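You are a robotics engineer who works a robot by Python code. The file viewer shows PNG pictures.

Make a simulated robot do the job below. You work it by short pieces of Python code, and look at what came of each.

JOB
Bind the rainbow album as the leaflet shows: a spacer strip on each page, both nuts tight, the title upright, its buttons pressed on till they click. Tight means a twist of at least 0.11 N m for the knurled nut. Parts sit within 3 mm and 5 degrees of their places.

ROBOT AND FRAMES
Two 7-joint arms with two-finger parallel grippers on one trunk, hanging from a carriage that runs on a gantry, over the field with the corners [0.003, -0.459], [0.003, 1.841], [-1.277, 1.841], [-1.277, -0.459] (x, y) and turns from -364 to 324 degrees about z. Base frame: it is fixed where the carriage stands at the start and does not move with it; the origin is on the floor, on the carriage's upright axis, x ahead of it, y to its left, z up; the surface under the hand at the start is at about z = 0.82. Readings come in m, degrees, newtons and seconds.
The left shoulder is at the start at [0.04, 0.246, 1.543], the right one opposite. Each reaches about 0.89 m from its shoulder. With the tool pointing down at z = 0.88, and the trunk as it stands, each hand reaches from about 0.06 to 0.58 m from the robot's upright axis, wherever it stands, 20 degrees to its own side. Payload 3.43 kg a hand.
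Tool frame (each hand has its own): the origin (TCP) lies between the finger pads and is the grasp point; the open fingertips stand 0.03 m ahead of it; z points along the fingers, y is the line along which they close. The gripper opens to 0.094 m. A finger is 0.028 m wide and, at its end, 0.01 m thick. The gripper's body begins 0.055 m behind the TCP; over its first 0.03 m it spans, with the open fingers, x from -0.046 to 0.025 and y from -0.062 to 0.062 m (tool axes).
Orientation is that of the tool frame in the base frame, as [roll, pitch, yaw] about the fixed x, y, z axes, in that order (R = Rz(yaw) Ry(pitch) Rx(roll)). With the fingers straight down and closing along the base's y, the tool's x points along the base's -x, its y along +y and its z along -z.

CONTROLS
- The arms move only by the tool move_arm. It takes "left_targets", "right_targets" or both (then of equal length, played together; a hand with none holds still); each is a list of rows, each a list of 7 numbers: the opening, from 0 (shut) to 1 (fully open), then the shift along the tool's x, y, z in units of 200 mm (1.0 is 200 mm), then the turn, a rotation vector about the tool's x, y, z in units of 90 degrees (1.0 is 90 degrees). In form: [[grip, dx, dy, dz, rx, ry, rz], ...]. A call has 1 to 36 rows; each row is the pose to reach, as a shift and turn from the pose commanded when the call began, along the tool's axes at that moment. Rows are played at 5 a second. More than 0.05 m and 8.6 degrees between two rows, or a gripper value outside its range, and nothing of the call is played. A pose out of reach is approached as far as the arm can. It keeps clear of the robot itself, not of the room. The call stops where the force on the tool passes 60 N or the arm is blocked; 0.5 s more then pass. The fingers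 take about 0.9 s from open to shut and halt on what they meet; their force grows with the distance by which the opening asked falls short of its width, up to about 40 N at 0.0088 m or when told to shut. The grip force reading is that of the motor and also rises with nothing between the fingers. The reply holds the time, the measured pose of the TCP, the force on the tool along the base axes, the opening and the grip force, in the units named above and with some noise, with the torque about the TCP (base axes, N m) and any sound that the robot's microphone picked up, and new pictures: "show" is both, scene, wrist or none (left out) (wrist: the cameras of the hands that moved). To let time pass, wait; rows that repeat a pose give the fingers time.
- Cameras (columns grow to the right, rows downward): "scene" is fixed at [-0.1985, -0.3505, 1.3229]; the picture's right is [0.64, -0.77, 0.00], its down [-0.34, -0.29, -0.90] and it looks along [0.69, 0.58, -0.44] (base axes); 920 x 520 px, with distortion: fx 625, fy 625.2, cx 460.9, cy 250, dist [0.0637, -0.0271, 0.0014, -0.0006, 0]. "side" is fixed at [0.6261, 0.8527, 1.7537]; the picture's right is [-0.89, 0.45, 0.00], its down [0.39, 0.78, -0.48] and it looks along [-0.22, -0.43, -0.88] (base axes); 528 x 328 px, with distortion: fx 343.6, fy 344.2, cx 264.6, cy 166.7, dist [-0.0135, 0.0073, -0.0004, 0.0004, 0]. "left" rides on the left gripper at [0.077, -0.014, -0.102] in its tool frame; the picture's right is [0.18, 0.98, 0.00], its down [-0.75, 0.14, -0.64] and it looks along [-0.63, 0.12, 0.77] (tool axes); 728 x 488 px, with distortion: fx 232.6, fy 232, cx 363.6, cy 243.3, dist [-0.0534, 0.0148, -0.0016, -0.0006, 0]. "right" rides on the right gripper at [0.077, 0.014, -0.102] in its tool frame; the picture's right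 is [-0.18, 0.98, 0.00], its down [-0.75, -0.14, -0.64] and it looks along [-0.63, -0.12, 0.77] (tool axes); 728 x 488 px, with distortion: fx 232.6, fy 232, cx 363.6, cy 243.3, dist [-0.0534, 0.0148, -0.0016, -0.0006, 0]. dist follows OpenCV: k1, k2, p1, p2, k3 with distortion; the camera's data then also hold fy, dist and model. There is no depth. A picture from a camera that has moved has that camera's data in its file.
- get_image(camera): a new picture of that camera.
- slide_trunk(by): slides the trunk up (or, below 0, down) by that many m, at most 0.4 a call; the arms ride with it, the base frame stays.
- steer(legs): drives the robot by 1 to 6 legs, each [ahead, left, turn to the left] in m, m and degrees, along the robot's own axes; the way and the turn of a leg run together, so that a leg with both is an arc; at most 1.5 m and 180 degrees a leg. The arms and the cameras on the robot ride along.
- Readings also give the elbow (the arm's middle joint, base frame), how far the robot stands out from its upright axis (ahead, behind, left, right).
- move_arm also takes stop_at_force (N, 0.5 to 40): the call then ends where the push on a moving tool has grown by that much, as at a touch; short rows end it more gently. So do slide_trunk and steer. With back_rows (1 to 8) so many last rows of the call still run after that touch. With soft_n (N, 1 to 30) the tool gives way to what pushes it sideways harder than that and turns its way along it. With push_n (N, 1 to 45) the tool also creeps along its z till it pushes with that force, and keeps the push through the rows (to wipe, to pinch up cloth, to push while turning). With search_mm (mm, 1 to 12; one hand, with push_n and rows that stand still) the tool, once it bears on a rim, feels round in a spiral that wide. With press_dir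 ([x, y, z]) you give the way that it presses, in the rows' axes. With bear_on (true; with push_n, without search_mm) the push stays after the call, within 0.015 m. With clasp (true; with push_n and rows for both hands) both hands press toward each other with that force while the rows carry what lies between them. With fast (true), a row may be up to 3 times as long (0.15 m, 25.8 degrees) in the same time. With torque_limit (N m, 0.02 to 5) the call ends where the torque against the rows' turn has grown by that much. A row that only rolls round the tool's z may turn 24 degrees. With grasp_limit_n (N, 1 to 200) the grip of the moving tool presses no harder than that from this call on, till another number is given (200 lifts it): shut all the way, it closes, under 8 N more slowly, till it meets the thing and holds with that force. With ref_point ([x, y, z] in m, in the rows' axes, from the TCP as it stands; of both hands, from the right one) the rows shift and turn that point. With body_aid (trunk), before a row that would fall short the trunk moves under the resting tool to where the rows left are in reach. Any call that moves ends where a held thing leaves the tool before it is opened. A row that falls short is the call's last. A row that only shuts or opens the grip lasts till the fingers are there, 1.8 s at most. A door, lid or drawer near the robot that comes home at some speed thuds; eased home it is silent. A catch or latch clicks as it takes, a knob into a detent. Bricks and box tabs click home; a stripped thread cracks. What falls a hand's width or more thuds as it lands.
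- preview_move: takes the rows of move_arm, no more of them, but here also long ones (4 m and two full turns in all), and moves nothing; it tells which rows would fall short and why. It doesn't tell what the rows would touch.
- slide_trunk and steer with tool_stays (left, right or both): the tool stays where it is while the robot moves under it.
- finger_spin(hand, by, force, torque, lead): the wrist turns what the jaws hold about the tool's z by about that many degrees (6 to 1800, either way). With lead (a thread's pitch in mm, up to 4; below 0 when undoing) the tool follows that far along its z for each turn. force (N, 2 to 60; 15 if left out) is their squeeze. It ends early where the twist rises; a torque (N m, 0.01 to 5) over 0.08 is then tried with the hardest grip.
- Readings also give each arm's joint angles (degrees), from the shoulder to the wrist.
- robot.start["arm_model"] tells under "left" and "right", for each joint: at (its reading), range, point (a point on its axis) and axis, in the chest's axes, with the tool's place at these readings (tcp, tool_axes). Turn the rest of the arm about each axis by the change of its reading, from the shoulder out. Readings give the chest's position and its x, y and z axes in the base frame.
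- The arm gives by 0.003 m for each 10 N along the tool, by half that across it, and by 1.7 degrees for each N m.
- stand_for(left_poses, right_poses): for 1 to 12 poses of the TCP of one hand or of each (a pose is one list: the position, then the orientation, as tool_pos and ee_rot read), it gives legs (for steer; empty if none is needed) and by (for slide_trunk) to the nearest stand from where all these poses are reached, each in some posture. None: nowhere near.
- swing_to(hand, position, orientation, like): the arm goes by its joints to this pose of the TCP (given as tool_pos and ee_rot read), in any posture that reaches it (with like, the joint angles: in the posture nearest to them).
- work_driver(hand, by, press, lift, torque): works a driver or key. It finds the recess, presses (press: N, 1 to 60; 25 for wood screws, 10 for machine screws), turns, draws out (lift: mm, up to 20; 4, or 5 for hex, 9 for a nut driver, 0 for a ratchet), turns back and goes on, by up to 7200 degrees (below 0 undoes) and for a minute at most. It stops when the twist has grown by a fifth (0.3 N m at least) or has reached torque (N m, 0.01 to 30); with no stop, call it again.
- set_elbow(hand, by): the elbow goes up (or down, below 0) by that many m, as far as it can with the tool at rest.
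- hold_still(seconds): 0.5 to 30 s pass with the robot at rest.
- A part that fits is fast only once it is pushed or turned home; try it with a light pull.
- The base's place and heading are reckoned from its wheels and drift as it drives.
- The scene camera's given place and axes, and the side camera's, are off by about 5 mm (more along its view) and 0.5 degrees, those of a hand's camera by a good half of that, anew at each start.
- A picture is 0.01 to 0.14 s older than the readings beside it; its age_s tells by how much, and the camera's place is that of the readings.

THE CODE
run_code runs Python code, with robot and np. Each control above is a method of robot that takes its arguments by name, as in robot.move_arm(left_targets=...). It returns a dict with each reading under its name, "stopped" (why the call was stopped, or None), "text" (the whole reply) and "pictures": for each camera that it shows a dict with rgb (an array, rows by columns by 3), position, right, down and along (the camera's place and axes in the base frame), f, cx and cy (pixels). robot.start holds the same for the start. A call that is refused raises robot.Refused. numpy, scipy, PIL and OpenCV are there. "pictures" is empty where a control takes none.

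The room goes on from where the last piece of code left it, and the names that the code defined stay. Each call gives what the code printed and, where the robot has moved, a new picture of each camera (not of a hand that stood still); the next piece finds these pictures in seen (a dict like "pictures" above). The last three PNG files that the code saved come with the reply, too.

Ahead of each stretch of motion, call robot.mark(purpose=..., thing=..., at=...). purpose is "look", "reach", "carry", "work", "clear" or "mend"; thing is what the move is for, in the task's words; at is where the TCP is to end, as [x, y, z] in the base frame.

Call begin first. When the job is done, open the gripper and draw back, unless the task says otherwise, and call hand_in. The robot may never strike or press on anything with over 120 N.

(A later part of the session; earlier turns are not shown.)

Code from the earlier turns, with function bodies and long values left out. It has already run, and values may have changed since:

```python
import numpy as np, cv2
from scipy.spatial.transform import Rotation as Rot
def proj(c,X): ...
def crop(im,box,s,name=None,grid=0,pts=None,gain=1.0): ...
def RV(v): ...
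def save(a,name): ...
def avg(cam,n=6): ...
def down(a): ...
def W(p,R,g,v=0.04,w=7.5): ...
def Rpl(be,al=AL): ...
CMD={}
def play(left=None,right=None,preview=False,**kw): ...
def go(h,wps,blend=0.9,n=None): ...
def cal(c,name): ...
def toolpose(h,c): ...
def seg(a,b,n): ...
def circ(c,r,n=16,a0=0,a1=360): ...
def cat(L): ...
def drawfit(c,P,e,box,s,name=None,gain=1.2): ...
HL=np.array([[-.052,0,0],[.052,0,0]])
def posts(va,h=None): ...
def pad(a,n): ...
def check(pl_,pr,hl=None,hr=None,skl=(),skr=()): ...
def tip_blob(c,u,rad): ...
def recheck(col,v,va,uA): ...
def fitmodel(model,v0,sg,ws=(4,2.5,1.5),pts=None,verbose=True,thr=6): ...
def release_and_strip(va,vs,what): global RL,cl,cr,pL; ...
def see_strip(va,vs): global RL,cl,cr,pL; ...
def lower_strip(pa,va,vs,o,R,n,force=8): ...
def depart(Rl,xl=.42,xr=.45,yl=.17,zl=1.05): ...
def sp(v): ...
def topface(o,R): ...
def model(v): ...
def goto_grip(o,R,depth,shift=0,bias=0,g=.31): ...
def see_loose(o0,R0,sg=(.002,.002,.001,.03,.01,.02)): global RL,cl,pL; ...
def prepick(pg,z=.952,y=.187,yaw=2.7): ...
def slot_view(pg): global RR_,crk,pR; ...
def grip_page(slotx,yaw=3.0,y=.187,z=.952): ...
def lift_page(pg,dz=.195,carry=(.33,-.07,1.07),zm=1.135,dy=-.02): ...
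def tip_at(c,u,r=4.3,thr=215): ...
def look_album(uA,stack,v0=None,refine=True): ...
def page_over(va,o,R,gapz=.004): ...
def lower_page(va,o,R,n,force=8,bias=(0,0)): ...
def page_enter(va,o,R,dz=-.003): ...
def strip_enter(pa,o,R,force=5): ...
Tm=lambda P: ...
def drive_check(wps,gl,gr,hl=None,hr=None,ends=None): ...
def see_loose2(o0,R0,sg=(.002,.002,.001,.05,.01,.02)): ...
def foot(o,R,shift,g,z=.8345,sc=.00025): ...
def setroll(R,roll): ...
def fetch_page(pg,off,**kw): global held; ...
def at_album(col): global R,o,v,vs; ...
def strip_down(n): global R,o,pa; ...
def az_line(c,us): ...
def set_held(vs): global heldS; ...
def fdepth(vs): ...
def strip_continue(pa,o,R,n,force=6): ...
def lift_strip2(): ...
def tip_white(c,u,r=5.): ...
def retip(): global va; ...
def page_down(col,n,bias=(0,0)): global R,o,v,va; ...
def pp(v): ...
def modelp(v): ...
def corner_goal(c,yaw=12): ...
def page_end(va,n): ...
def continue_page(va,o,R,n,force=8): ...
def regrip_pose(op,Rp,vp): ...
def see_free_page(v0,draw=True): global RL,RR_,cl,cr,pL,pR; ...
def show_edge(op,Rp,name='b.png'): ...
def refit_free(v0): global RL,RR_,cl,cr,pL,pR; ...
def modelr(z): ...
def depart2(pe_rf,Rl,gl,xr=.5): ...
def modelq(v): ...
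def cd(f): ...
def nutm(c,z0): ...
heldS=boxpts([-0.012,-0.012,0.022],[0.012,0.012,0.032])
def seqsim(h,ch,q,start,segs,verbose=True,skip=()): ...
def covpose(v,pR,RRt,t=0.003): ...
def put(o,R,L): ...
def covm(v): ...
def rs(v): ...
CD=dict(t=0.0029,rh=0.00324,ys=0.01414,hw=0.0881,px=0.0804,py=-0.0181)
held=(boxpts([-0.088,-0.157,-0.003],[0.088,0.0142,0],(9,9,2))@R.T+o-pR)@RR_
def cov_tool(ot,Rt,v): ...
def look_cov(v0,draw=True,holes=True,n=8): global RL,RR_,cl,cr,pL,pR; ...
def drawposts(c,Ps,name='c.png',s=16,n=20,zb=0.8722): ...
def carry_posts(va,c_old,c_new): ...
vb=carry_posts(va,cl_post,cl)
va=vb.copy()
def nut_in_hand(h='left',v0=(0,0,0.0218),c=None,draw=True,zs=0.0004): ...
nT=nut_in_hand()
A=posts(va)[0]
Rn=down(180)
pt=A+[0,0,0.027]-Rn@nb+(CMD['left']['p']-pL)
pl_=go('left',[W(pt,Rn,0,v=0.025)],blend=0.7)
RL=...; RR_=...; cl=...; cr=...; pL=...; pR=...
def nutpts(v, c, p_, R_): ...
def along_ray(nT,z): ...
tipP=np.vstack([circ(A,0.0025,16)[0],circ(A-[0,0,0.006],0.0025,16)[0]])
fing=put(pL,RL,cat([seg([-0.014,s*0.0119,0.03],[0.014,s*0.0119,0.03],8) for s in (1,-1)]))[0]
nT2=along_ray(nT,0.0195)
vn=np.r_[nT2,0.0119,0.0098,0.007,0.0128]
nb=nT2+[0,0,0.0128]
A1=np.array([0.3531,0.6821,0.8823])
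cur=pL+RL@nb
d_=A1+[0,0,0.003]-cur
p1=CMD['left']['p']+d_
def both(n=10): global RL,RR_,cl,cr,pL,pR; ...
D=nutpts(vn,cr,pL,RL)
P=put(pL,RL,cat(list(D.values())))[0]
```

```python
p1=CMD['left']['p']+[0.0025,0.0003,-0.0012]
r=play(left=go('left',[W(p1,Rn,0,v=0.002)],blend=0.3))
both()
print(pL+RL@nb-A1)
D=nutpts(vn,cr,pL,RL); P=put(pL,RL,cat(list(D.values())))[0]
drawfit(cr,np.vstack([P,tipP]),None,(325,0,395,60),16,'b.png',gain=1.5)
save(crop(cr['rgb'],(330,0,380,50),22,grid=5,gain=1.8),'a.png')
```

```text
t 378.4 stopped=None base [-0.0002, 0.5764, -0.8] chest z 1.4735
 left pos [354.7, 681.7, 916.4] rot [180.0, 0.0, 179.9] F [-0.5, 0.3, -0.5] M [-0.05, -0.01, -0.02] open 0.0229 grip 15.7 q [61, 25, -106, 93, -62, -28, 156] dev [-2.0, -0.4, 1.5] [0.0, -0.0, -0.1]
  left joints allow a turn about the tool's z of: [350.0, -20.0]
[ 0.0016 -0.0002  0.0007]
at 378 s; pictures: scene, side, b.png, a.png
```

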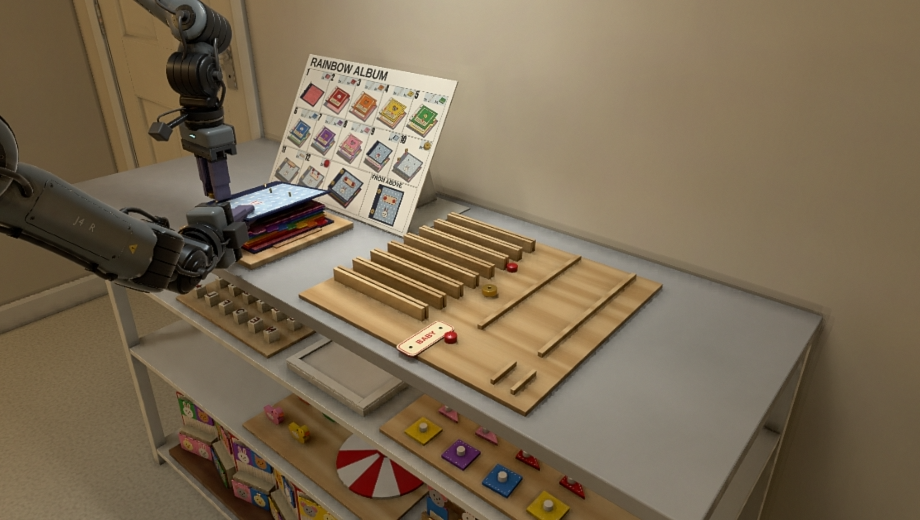

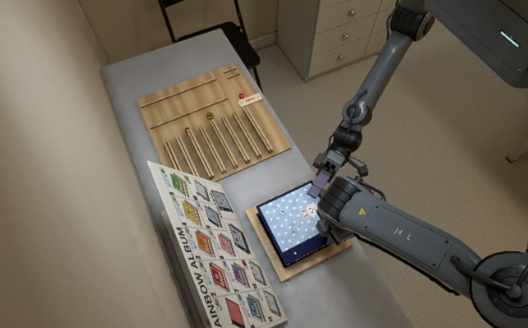

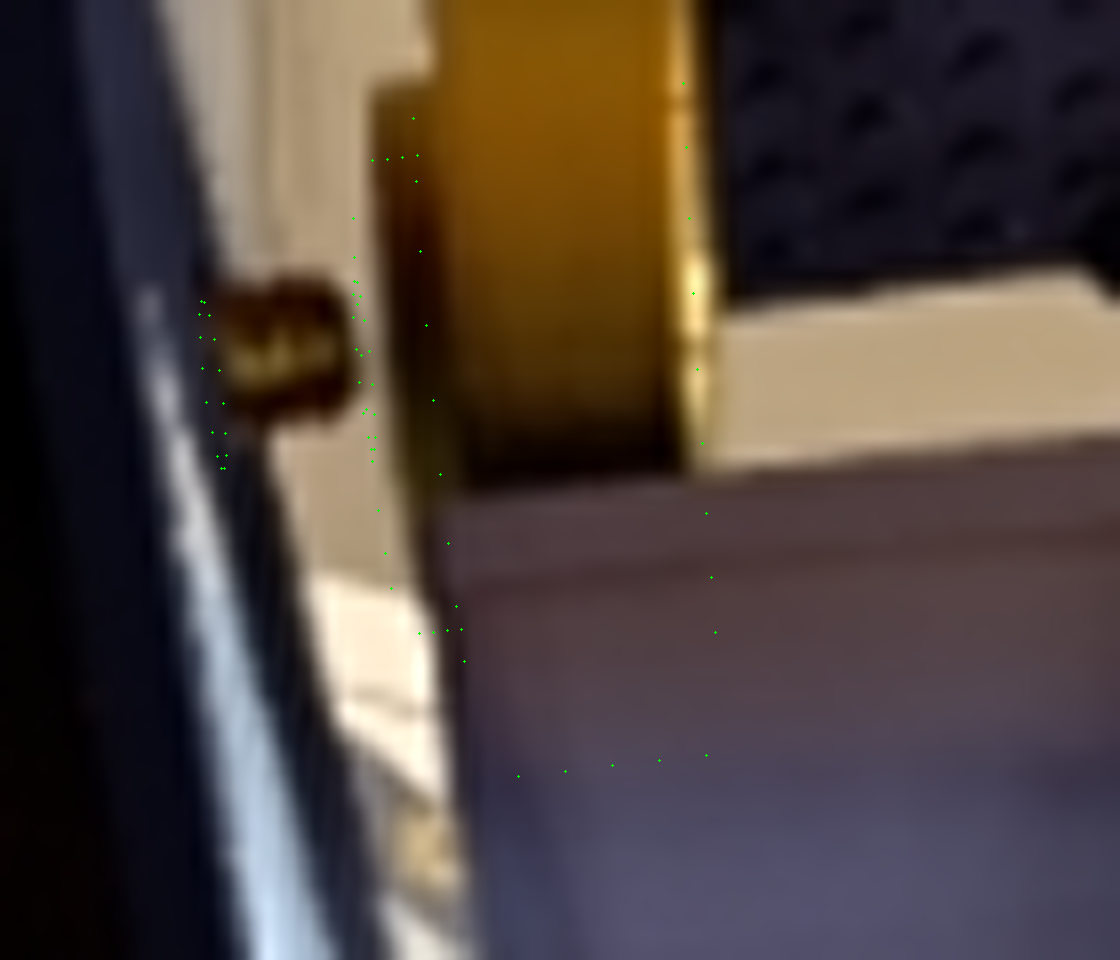

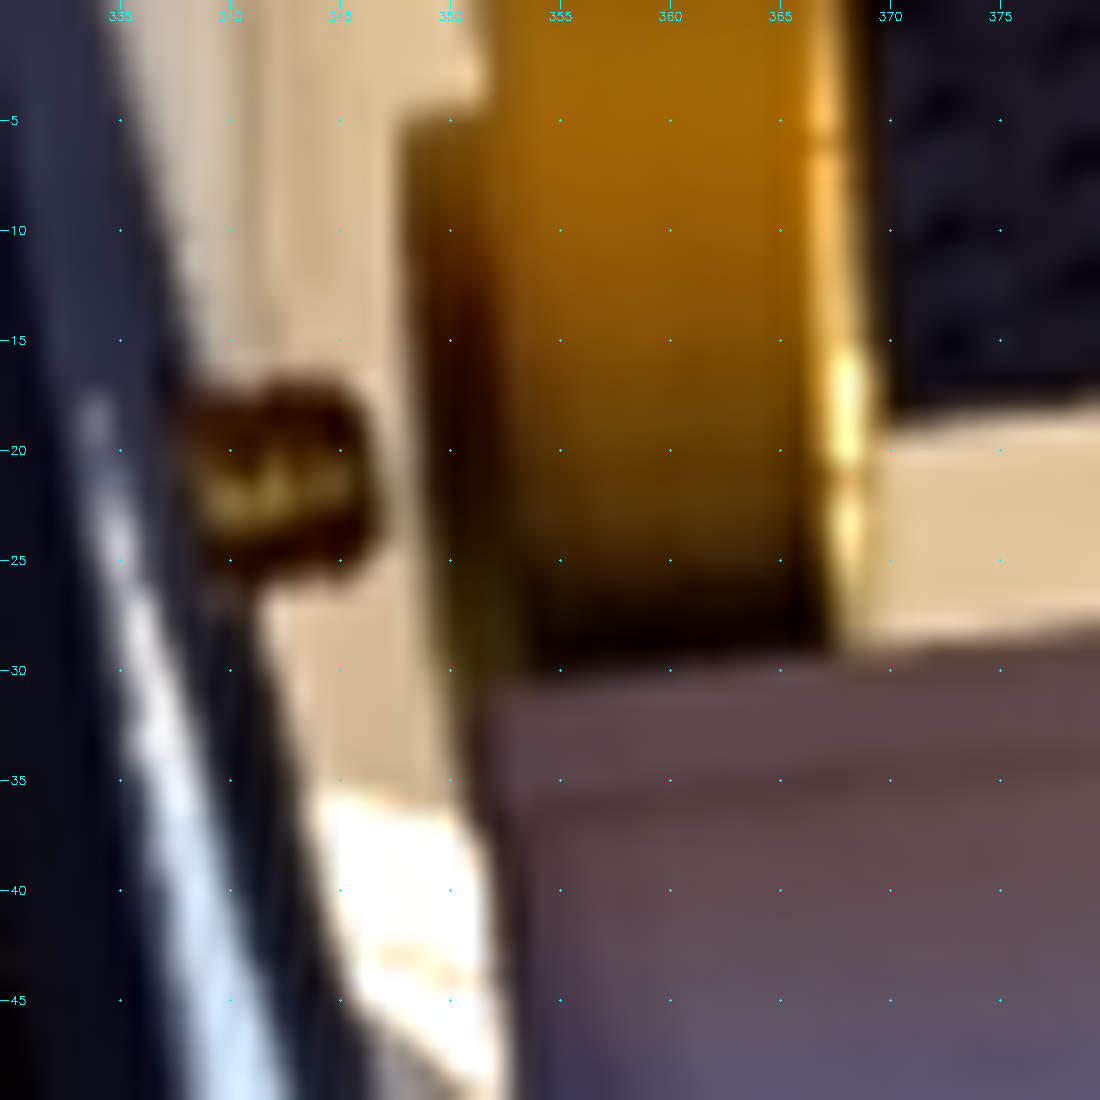

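```python
Rc_=RV([0,0,0.1])@RV([-7.1,0,0]); d=CD
Lc=cat([seg([-0.085,d['ys'],0],[-0.066,d['ys'],0],8),seg([-0.012,d['ys'],0],[0.02,d['ys'],0],8),seg([-0.078,d['py'],0],[-0.064,d['py'],0],8),seg([-d['px'],-0.021,0],[-d['px'],-0.1,0],20),seg([-d['hw'],0.011,-d['t']],[-d['hw'],-0.012,-d['t']],8),
        seg([-0.03,-0.1485,0],[0.05,-0.1485,0],10),seg([-0.06,-0.1565,0],[0.05,-0.1565,0],10)])
def mdl(v):
    L=(Lc[0].copy(),Lc[1]); L[0][-20:-10,1]+=v[6]; L[0][-10:,1]+=v[7]
    return [(cl,*put(v[:3],Rot.from_rotvec(v[3:6]).as_matrix()@Rc_,L),None)]
nbw=pL+RL@nb
o0=np.array([nbw[0]+0.052,nbw[1],nbw[2]-0.0016-0.0059])
v,E=fitmodel(mdl,np.r_[o0,0,0,0,0,0],[0.003,0.003,0.0004,0.003,0.003,0.005,0.002,0.002],ws=(4,2.5,1.5,1.2))
Rr_=Rot.from_rotvec(v[3:6]).as_matrix()@Rc_; hA=v[:3]+Rr_@HL[0]
print('nut - holeA',np.round((nbw-hA)*1000,2),np.round(np.degrees(v[3:6]),2),v[6:])
drawfit(cl,mdl(v)[0][1],E[0],(60,90,420,320),4,'a.png',gain=1.3)
```

```text
edges [72] of [72] median px 0.07
nut - holeA [ 0.49 -0.35  7.25] [-0.36  0.1   0.09] [-0.0024 -0.0021]
at 378 s; pictures: a.png
```

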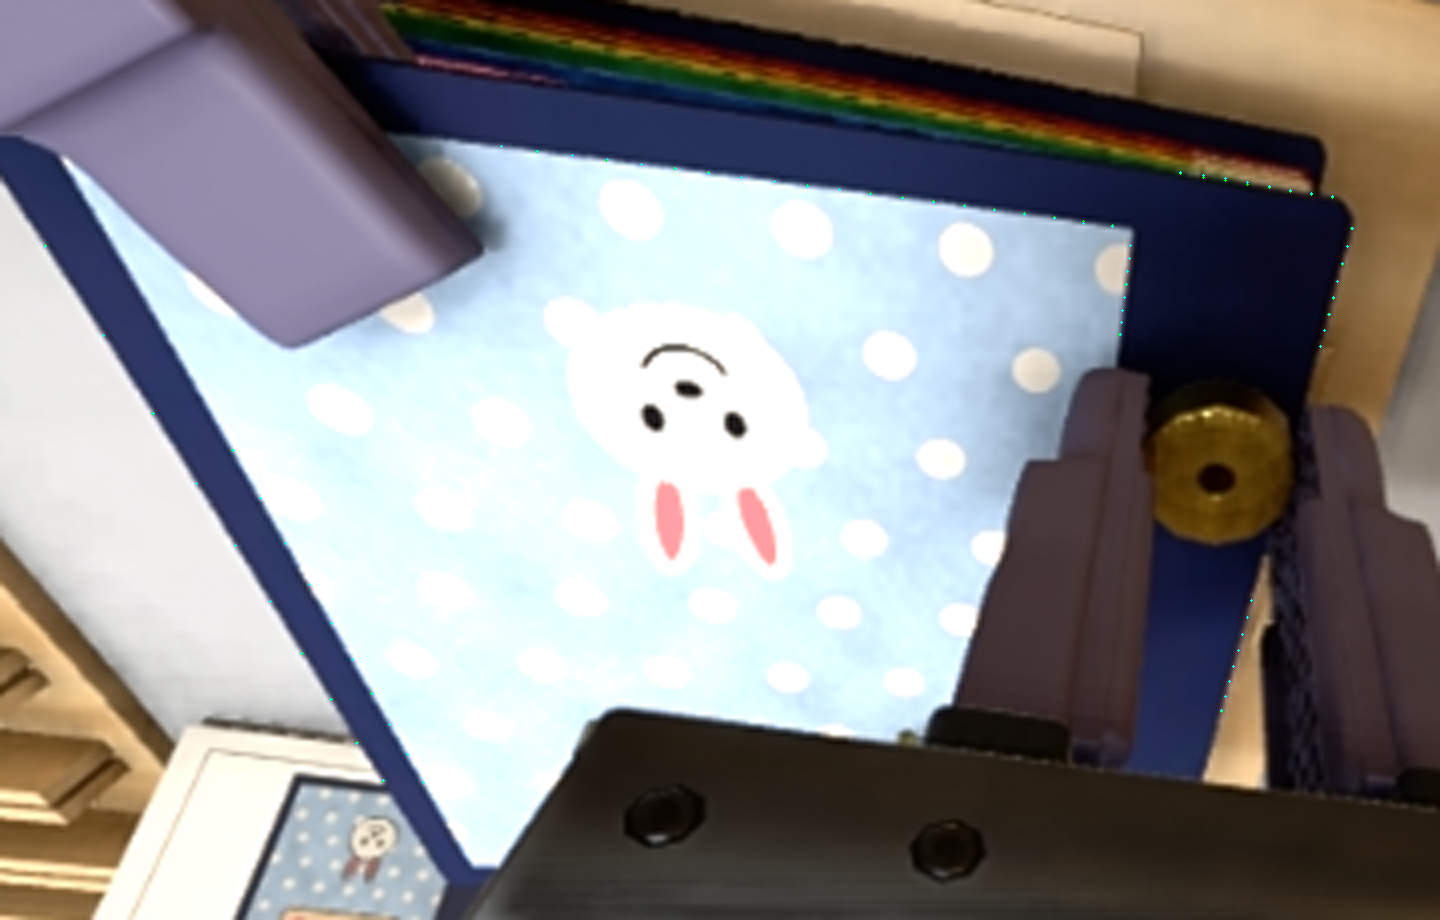

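```python
p0=CMD['left']['p'].copy(); print(p0)
path=[(p0+[-0.0001,0.00005,-0.0008*(k+1)],Rn,0) for k in range(6)]
r=play(left=path,stop_at_force=3)
print(r['text'][:900])
both(8)
save(crop(cr['rgb'],(325,0,375,50),22,grid=5,gain=2.2),'a.png')
```

```text
[0.3567 0.6821 0.9149]
t 380.0 stopped=stopped in row 5 (left hand): the force on the tool changed by as much as was asked; the commanded pose now lies on the row's line, as far along as the tool got base [-0.0002, 0.5764, -0.8] chest z 1.4735
 left pos [356.4, 681.6, 913.3] rot [180.0, 0.0, 179.9] F [-0.2, 0.2, 0.1] M [0.03, 0.01, -0.02] open 0.0229 grip 15.6 q [60, 25, -106, 93, -62, -28, 155] dev [-0.2, -0.5, 3.2] [0.0, -0.0, -0.1]
  left joints allow a turn about the tool's z of: [350.0, -20.0]
  stopped in row 5 (left hand): the force on the tool changed by as much as was asked; the commanded pose now lies on the row's line, as far along as the tool got
time_s: 380.0
left_tool_pos: [0.3564, 0.6816, 0.9133]
left_ee_rot: [180.0, 0.0, 179.9]
left_ft_force: [-0.2, 0.2, 0.1]
left_moment: [0.03, 0.01, -0.02]
left_opening: 0.0229
left_grasp_force: 15.6
left_joint angles: [60.4, 25.3, -106.3, 93.0, -61.5, -28.1, 155.2]
left_elbow: [0.3144, 0.9392, 1.3065]
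right_tool_pos: [0.3165, 0.5527, 0.8926]
right_ee_rot: [93.2, 5.5, 120.4]
right_ft_force: [-0.4, 0.2, -1.3]
right_moment: [-0.05, 0.05, -0.01]
right_opening: 0.0064
right_grasp_force: 40.2
right_joint angles: [-24.1, 2.5, -21.3, 74.1, -12.1, 34.3, 70.6]
right_elbow: [-0.0762, 0.3285, 1.1537]
left joints allow a turn about the tool's z of: [350.0, -20.0]
trunk travel left (down, up): [-0.626, 0.155]
robot x, y, heading: [-0.0002, 0.5764, -0.8]
stands out: [0.453, 0.154, 0.439, 0.317]
chest position: [0.0006, 0.5783, 1.4735]
chest axes: [[0.9999, -0.013, -0.0001], [0.013, 0.9999, 0.0], [0.0001,
at 383 s; pictures: scene, side, a.png
```

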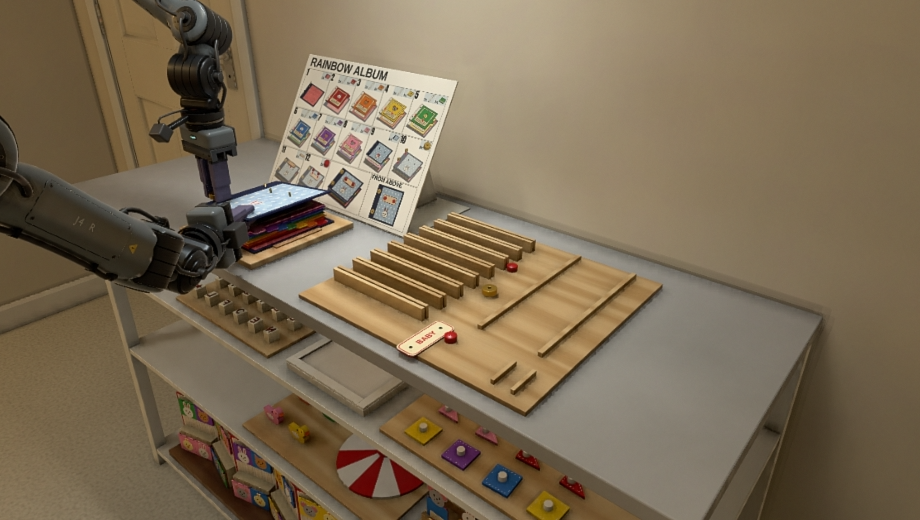

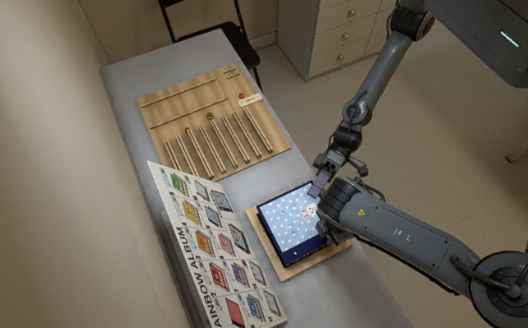

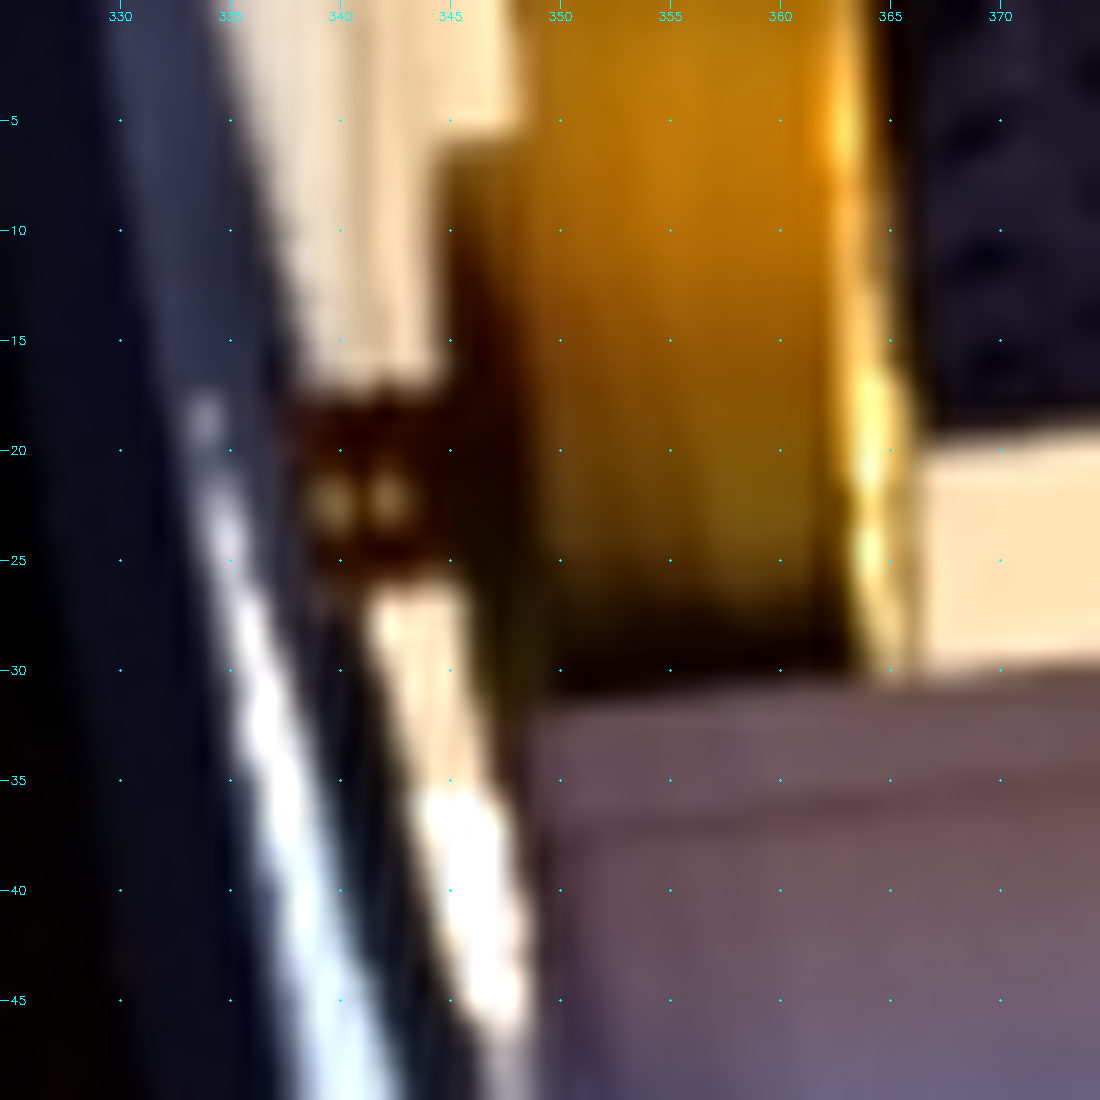

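```python
CMD['left']['p']=A1-Rn@nb+[0,0,-0.0005]; CMD['left']['R']=Rn
oc=np.array([0.4057,0.6827,0.8764]); dR=RV([-1.2,0,0])
p0=CMD['right']['p']; p1=oc+dR@(p0-oc); R1=dR@CMD['right']['R']; print(p1-p0)
robot.mark(purpose='clear',thing='front cover',at=[0.29,0.47,0.90])
r=play(right=[(p1,R1,0.14),(p1,R1,0.14),(p1,R1,0.14)])
both(6)
save(cv2.resize(np.clip(cr['rgb'][0:260,270:440]*2.0,0,255).astype(np.uint8),None,fx=5,fy=5,interpolation=cv2.INTER_CUBIC),'c.png')
save(cv2.resize(np.clip(cl['rgb'][60:330,40:440]*1.0,0,255).astype(np.uint8),None,fx=3.5,fy=3.5,interpolation=cv2.INTER_CUBIC),'a.png')
```

```text
[0.     0.0004 0.0027]
t 383.7 stopped=None base [-0.0002, 0.5764, -0.8] chest z 1.4735
 right pos [318.5, 553.3, 894.4] rot [93.7, 6.6, 120.5] F [-0.1, 0.1, -0.4] M [0.03, 0.02, 0.01] open 0.0133 grip 0.2 q [-24, 3, -21, 75, -12, 33, 70] dev [1.7, 0.0, -0.9] [-0.2, -0.3, -0.2]
  left_mean force: [-0.25, -0.63, -0.36]
  right_mean force: [-0.16, -0.1, -0.47]
  right joints allow a turn about the tool's z of: [90.0, -310.0]
at 384 s; pictures: scene, right, side, c.png, a.png
```

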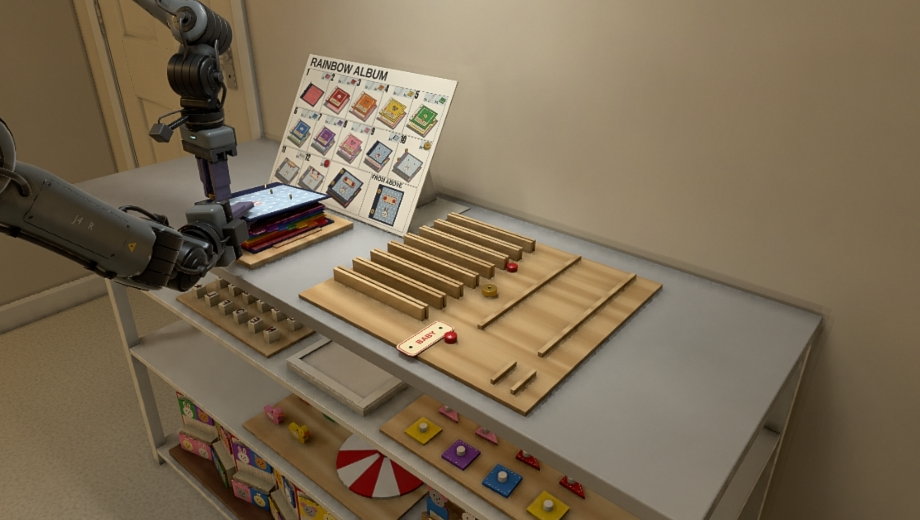

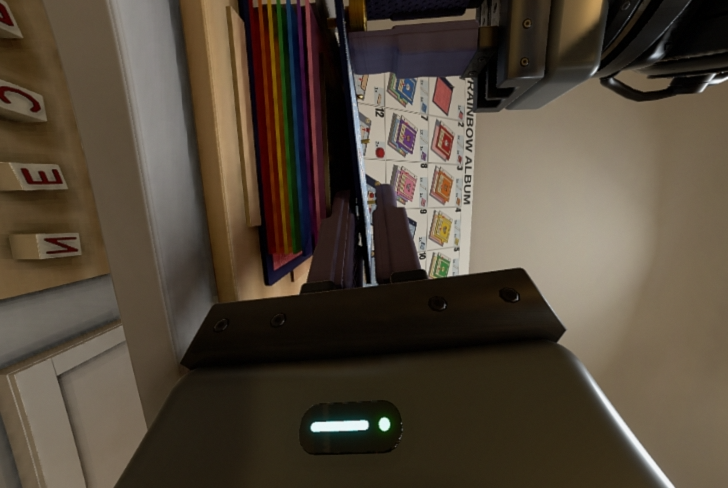

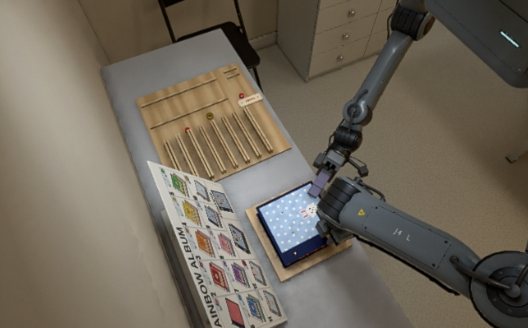

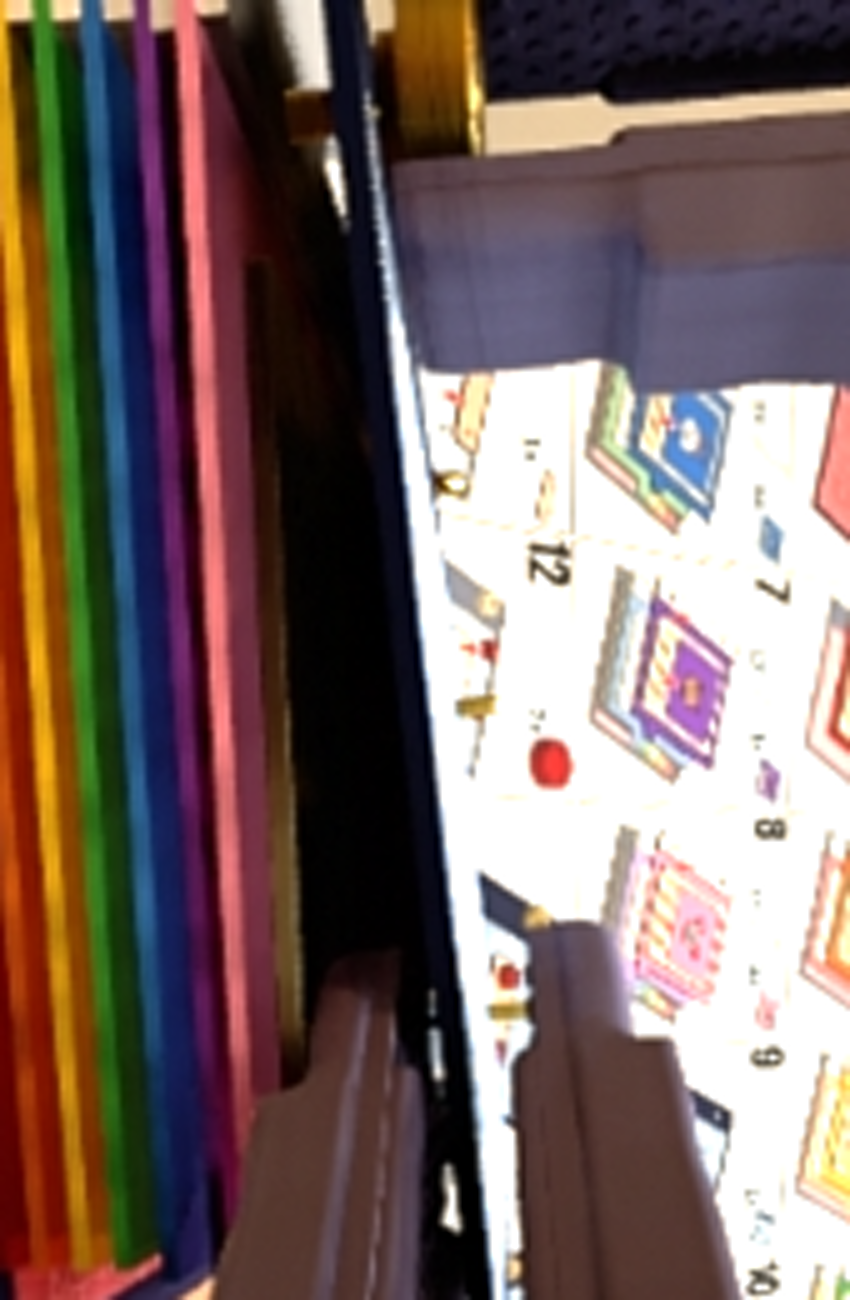

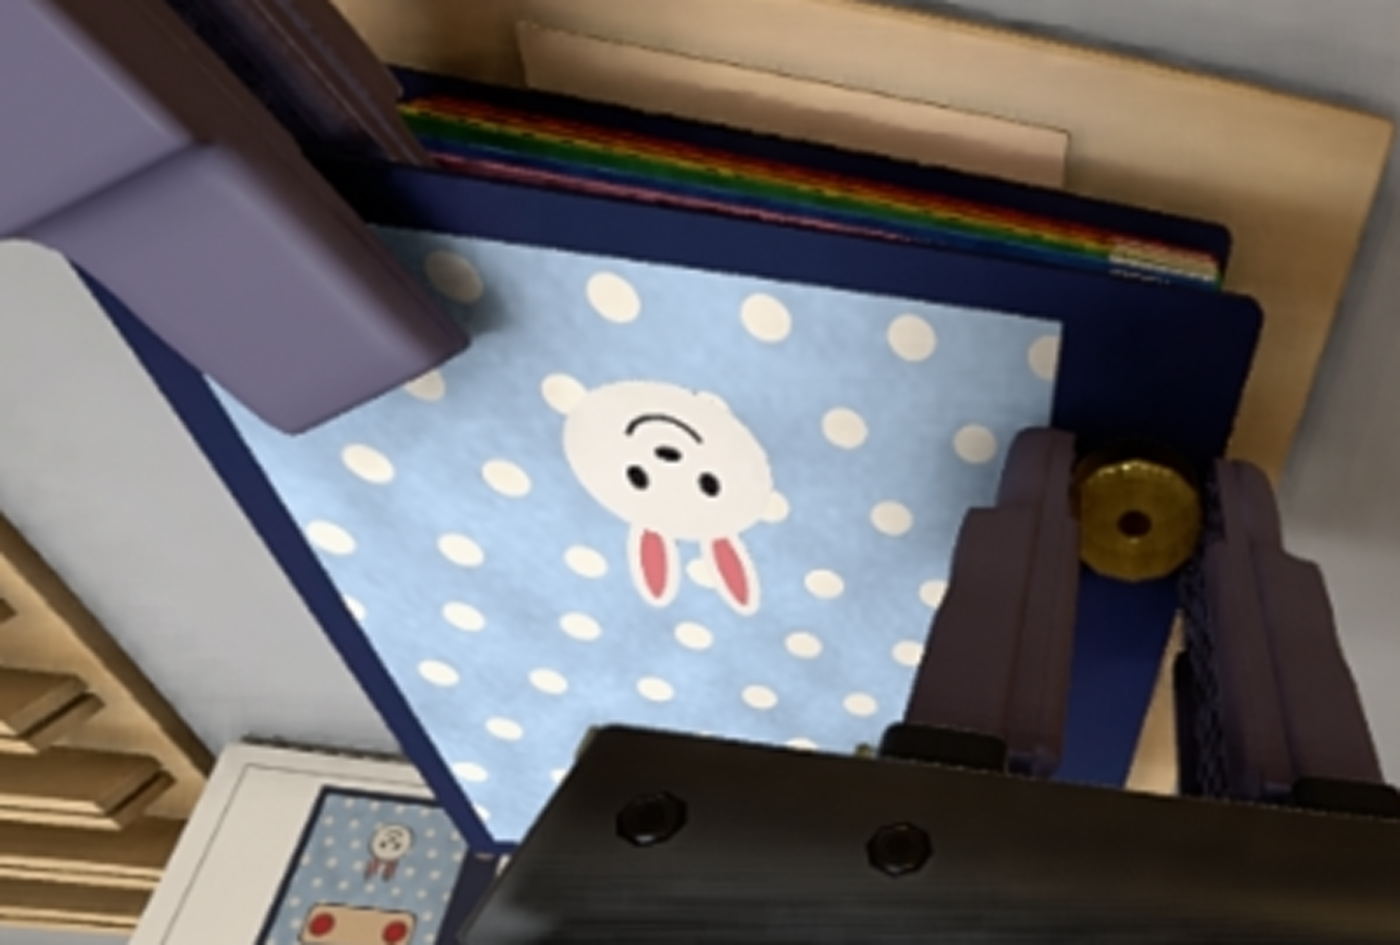

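```python
p0=CMD['right']['p'].copy(); R0_=CMD['right']['R']
pr=go('right',[W(p0+[-0.016,-0.062,-0.001],R0_,0.14,v=0.011),W([0.285,0.47,0.905],Rpl(4,50),0.14,v=0.025,w=6)],blend=0.5)
print(len(pr))
if check(None,pr,heldS,None):
    r=play(right=pr)
    both(6)
    save(cv2.resize(np.clip(cr['rgb'][0:260,270:440]*2.0,0,255).astype(np.uint8),None,fx=5,fy=5,interpolation=cv2.INTER_CUBIC),'c.png')
    save(cv2.resize(np.clip(cl['rgb'][60:330,40:440]*1.0,0,255).astype(np.uint8),None,fx=3.5,fy=3.5,interpolation=cv2.INTER_CUBIC),'a.png')
```

```text
11
right    11 err 0@0 lim 27@0 arm 87table@10 body 20board@0 fin 32album@2 [-22, 24, -25, 80, -23, 38, 83] [-0.06  0.21  1.17]
gap 81 every row is in reach
t 387.0 stopped=None base [-0.0002, 0.5764, -0.8] chest z 1.4735
 right pos [286.0, 471.9, 905.7] rot [93.0, 3.1, 139.8] F [-0.6, -0.6, 0.4] M [0.0, -0.01, 0.01] open 0.0132 grip 0.1 q [-23, 22, -22, 80, -28, 37, 79] dev [1.0, 1.9, 0.7] [-0.3, -0.4, -0.3]
  right joints allow a turn about the tool's z of: [120.0, -310.0]
at 388 s; pictures: scene, right, side, c.png, a.png
```

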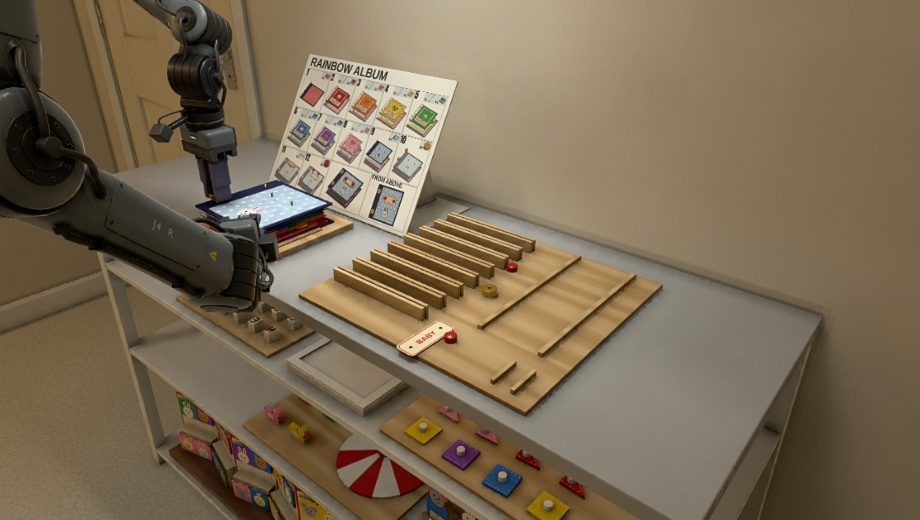

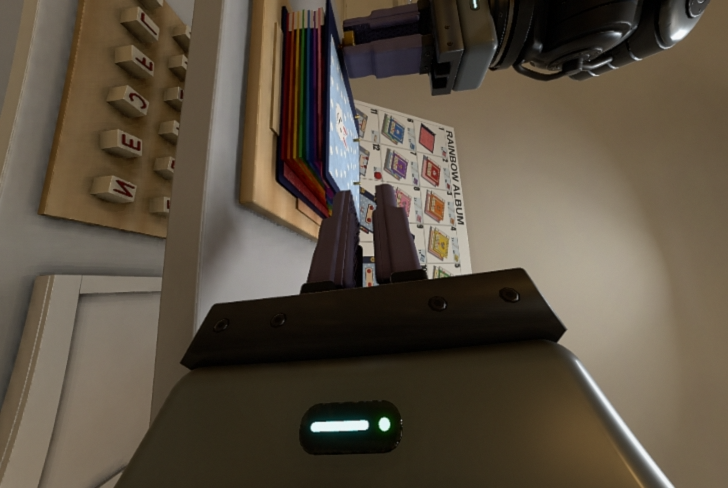

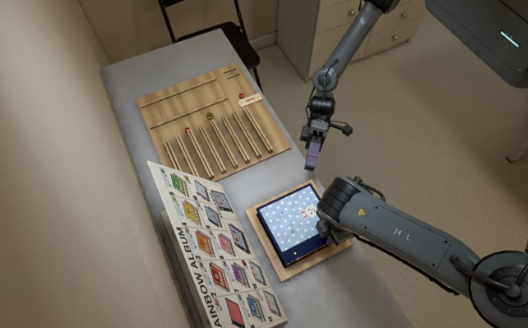

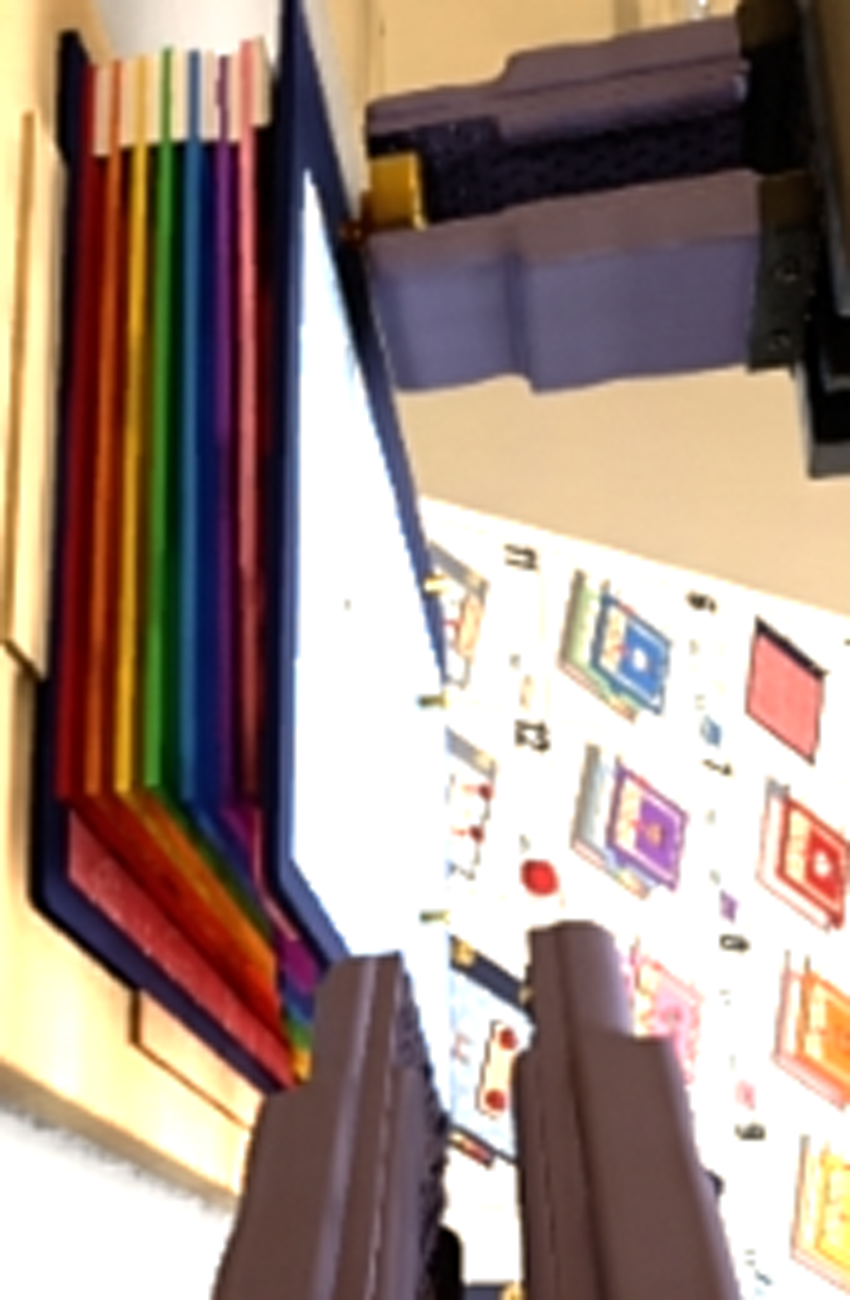

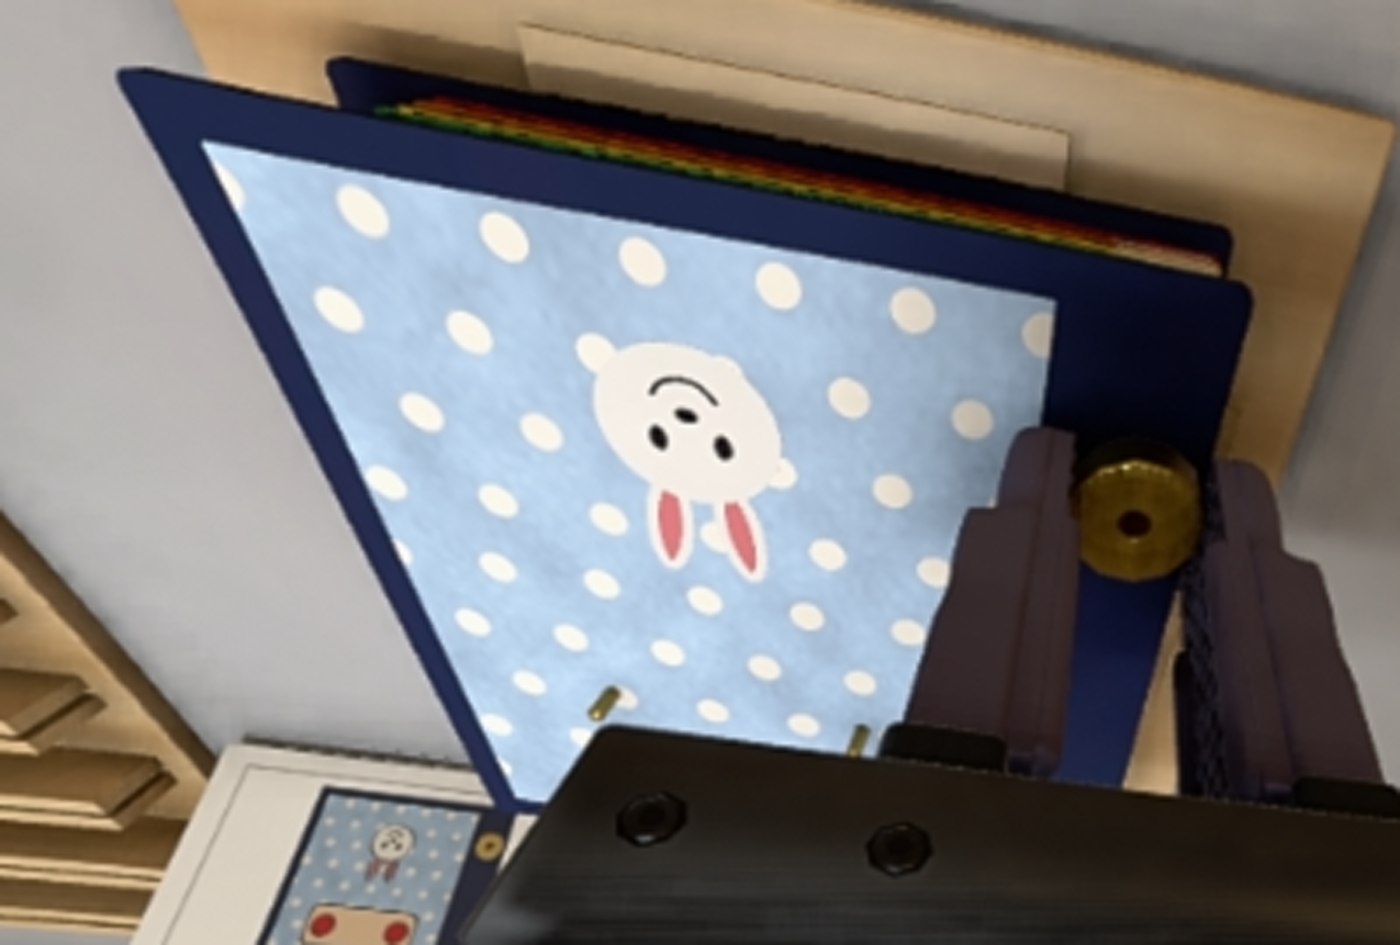

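```python
both(12)
save(crop(cr['rgb'],(275,0,365,70),15,grid=5,gain=2.5),'c.png')
CD.update(pf=-0.1509,yf=-0.1586); d=CD
Lc2=cat([seg([-0.085,d['ys'],0],[-0.066,d['ys'],0],8),seg([-0.012,d['ys'],0],[0.02,d['ys'],0],8),seg([-0.078,d['py'],0],[-0.064,d['py'],0],8),seg([-d['px'],-0.021,0],[-d['px'],-0.148,0],24),seg([-d['hw'],0.011,-d['t']],[-d['hw'],-0.012,-d['t']],8),
        seg([-0.075,d['pf'],0],[0.075,d['pf'],0],16),seg([-0.08,d['yf'],0],[0.08,d['yf'],0],16),seg([-d['hw'],-0.135,-d['t']],[-d['hw'],-0.153,-d['t']],6),seg([d['px'],-0.138,0],[d['px'],-0.148,0],3)])
def mdl2(v): return [(cl,*put(v[:3],Rot.from_rotvec(v[3:6]).as_matrix(),Lc2),None)]
nbw=pL+RL@nb
v,E=fitmodel(mdl2,np.r_[nbw[0]+0.052,nbw[1],nbw[2]-0.006,0,0,0],[0.003,0.003,0.003,0.02,0.02,0.02],ws=(6,4,2.5,1.5,1.2))
Rr_=Rot.from_rotvec(v[3:6]).as_matrix(); hA=v[:3]+Rr_@HL[0]
print('nut - holeA',np.round((nbw-hA)*1000,2),np.round(np.degrees(v[3:6]),2),v[:3])
drawfit(cl,mdl2(v)[0][1],E[0],(60,60,420,320),4,'a.png',gain=1.3)
```

```text
edges [95] of [97] median px 0.08
nut - holeA [1.04 0.56 4.98] [ 1.24  0.12 -0.13] [0.4058 0.6813 0.8753]
at 388 s; pictures: c.png, a.png
```

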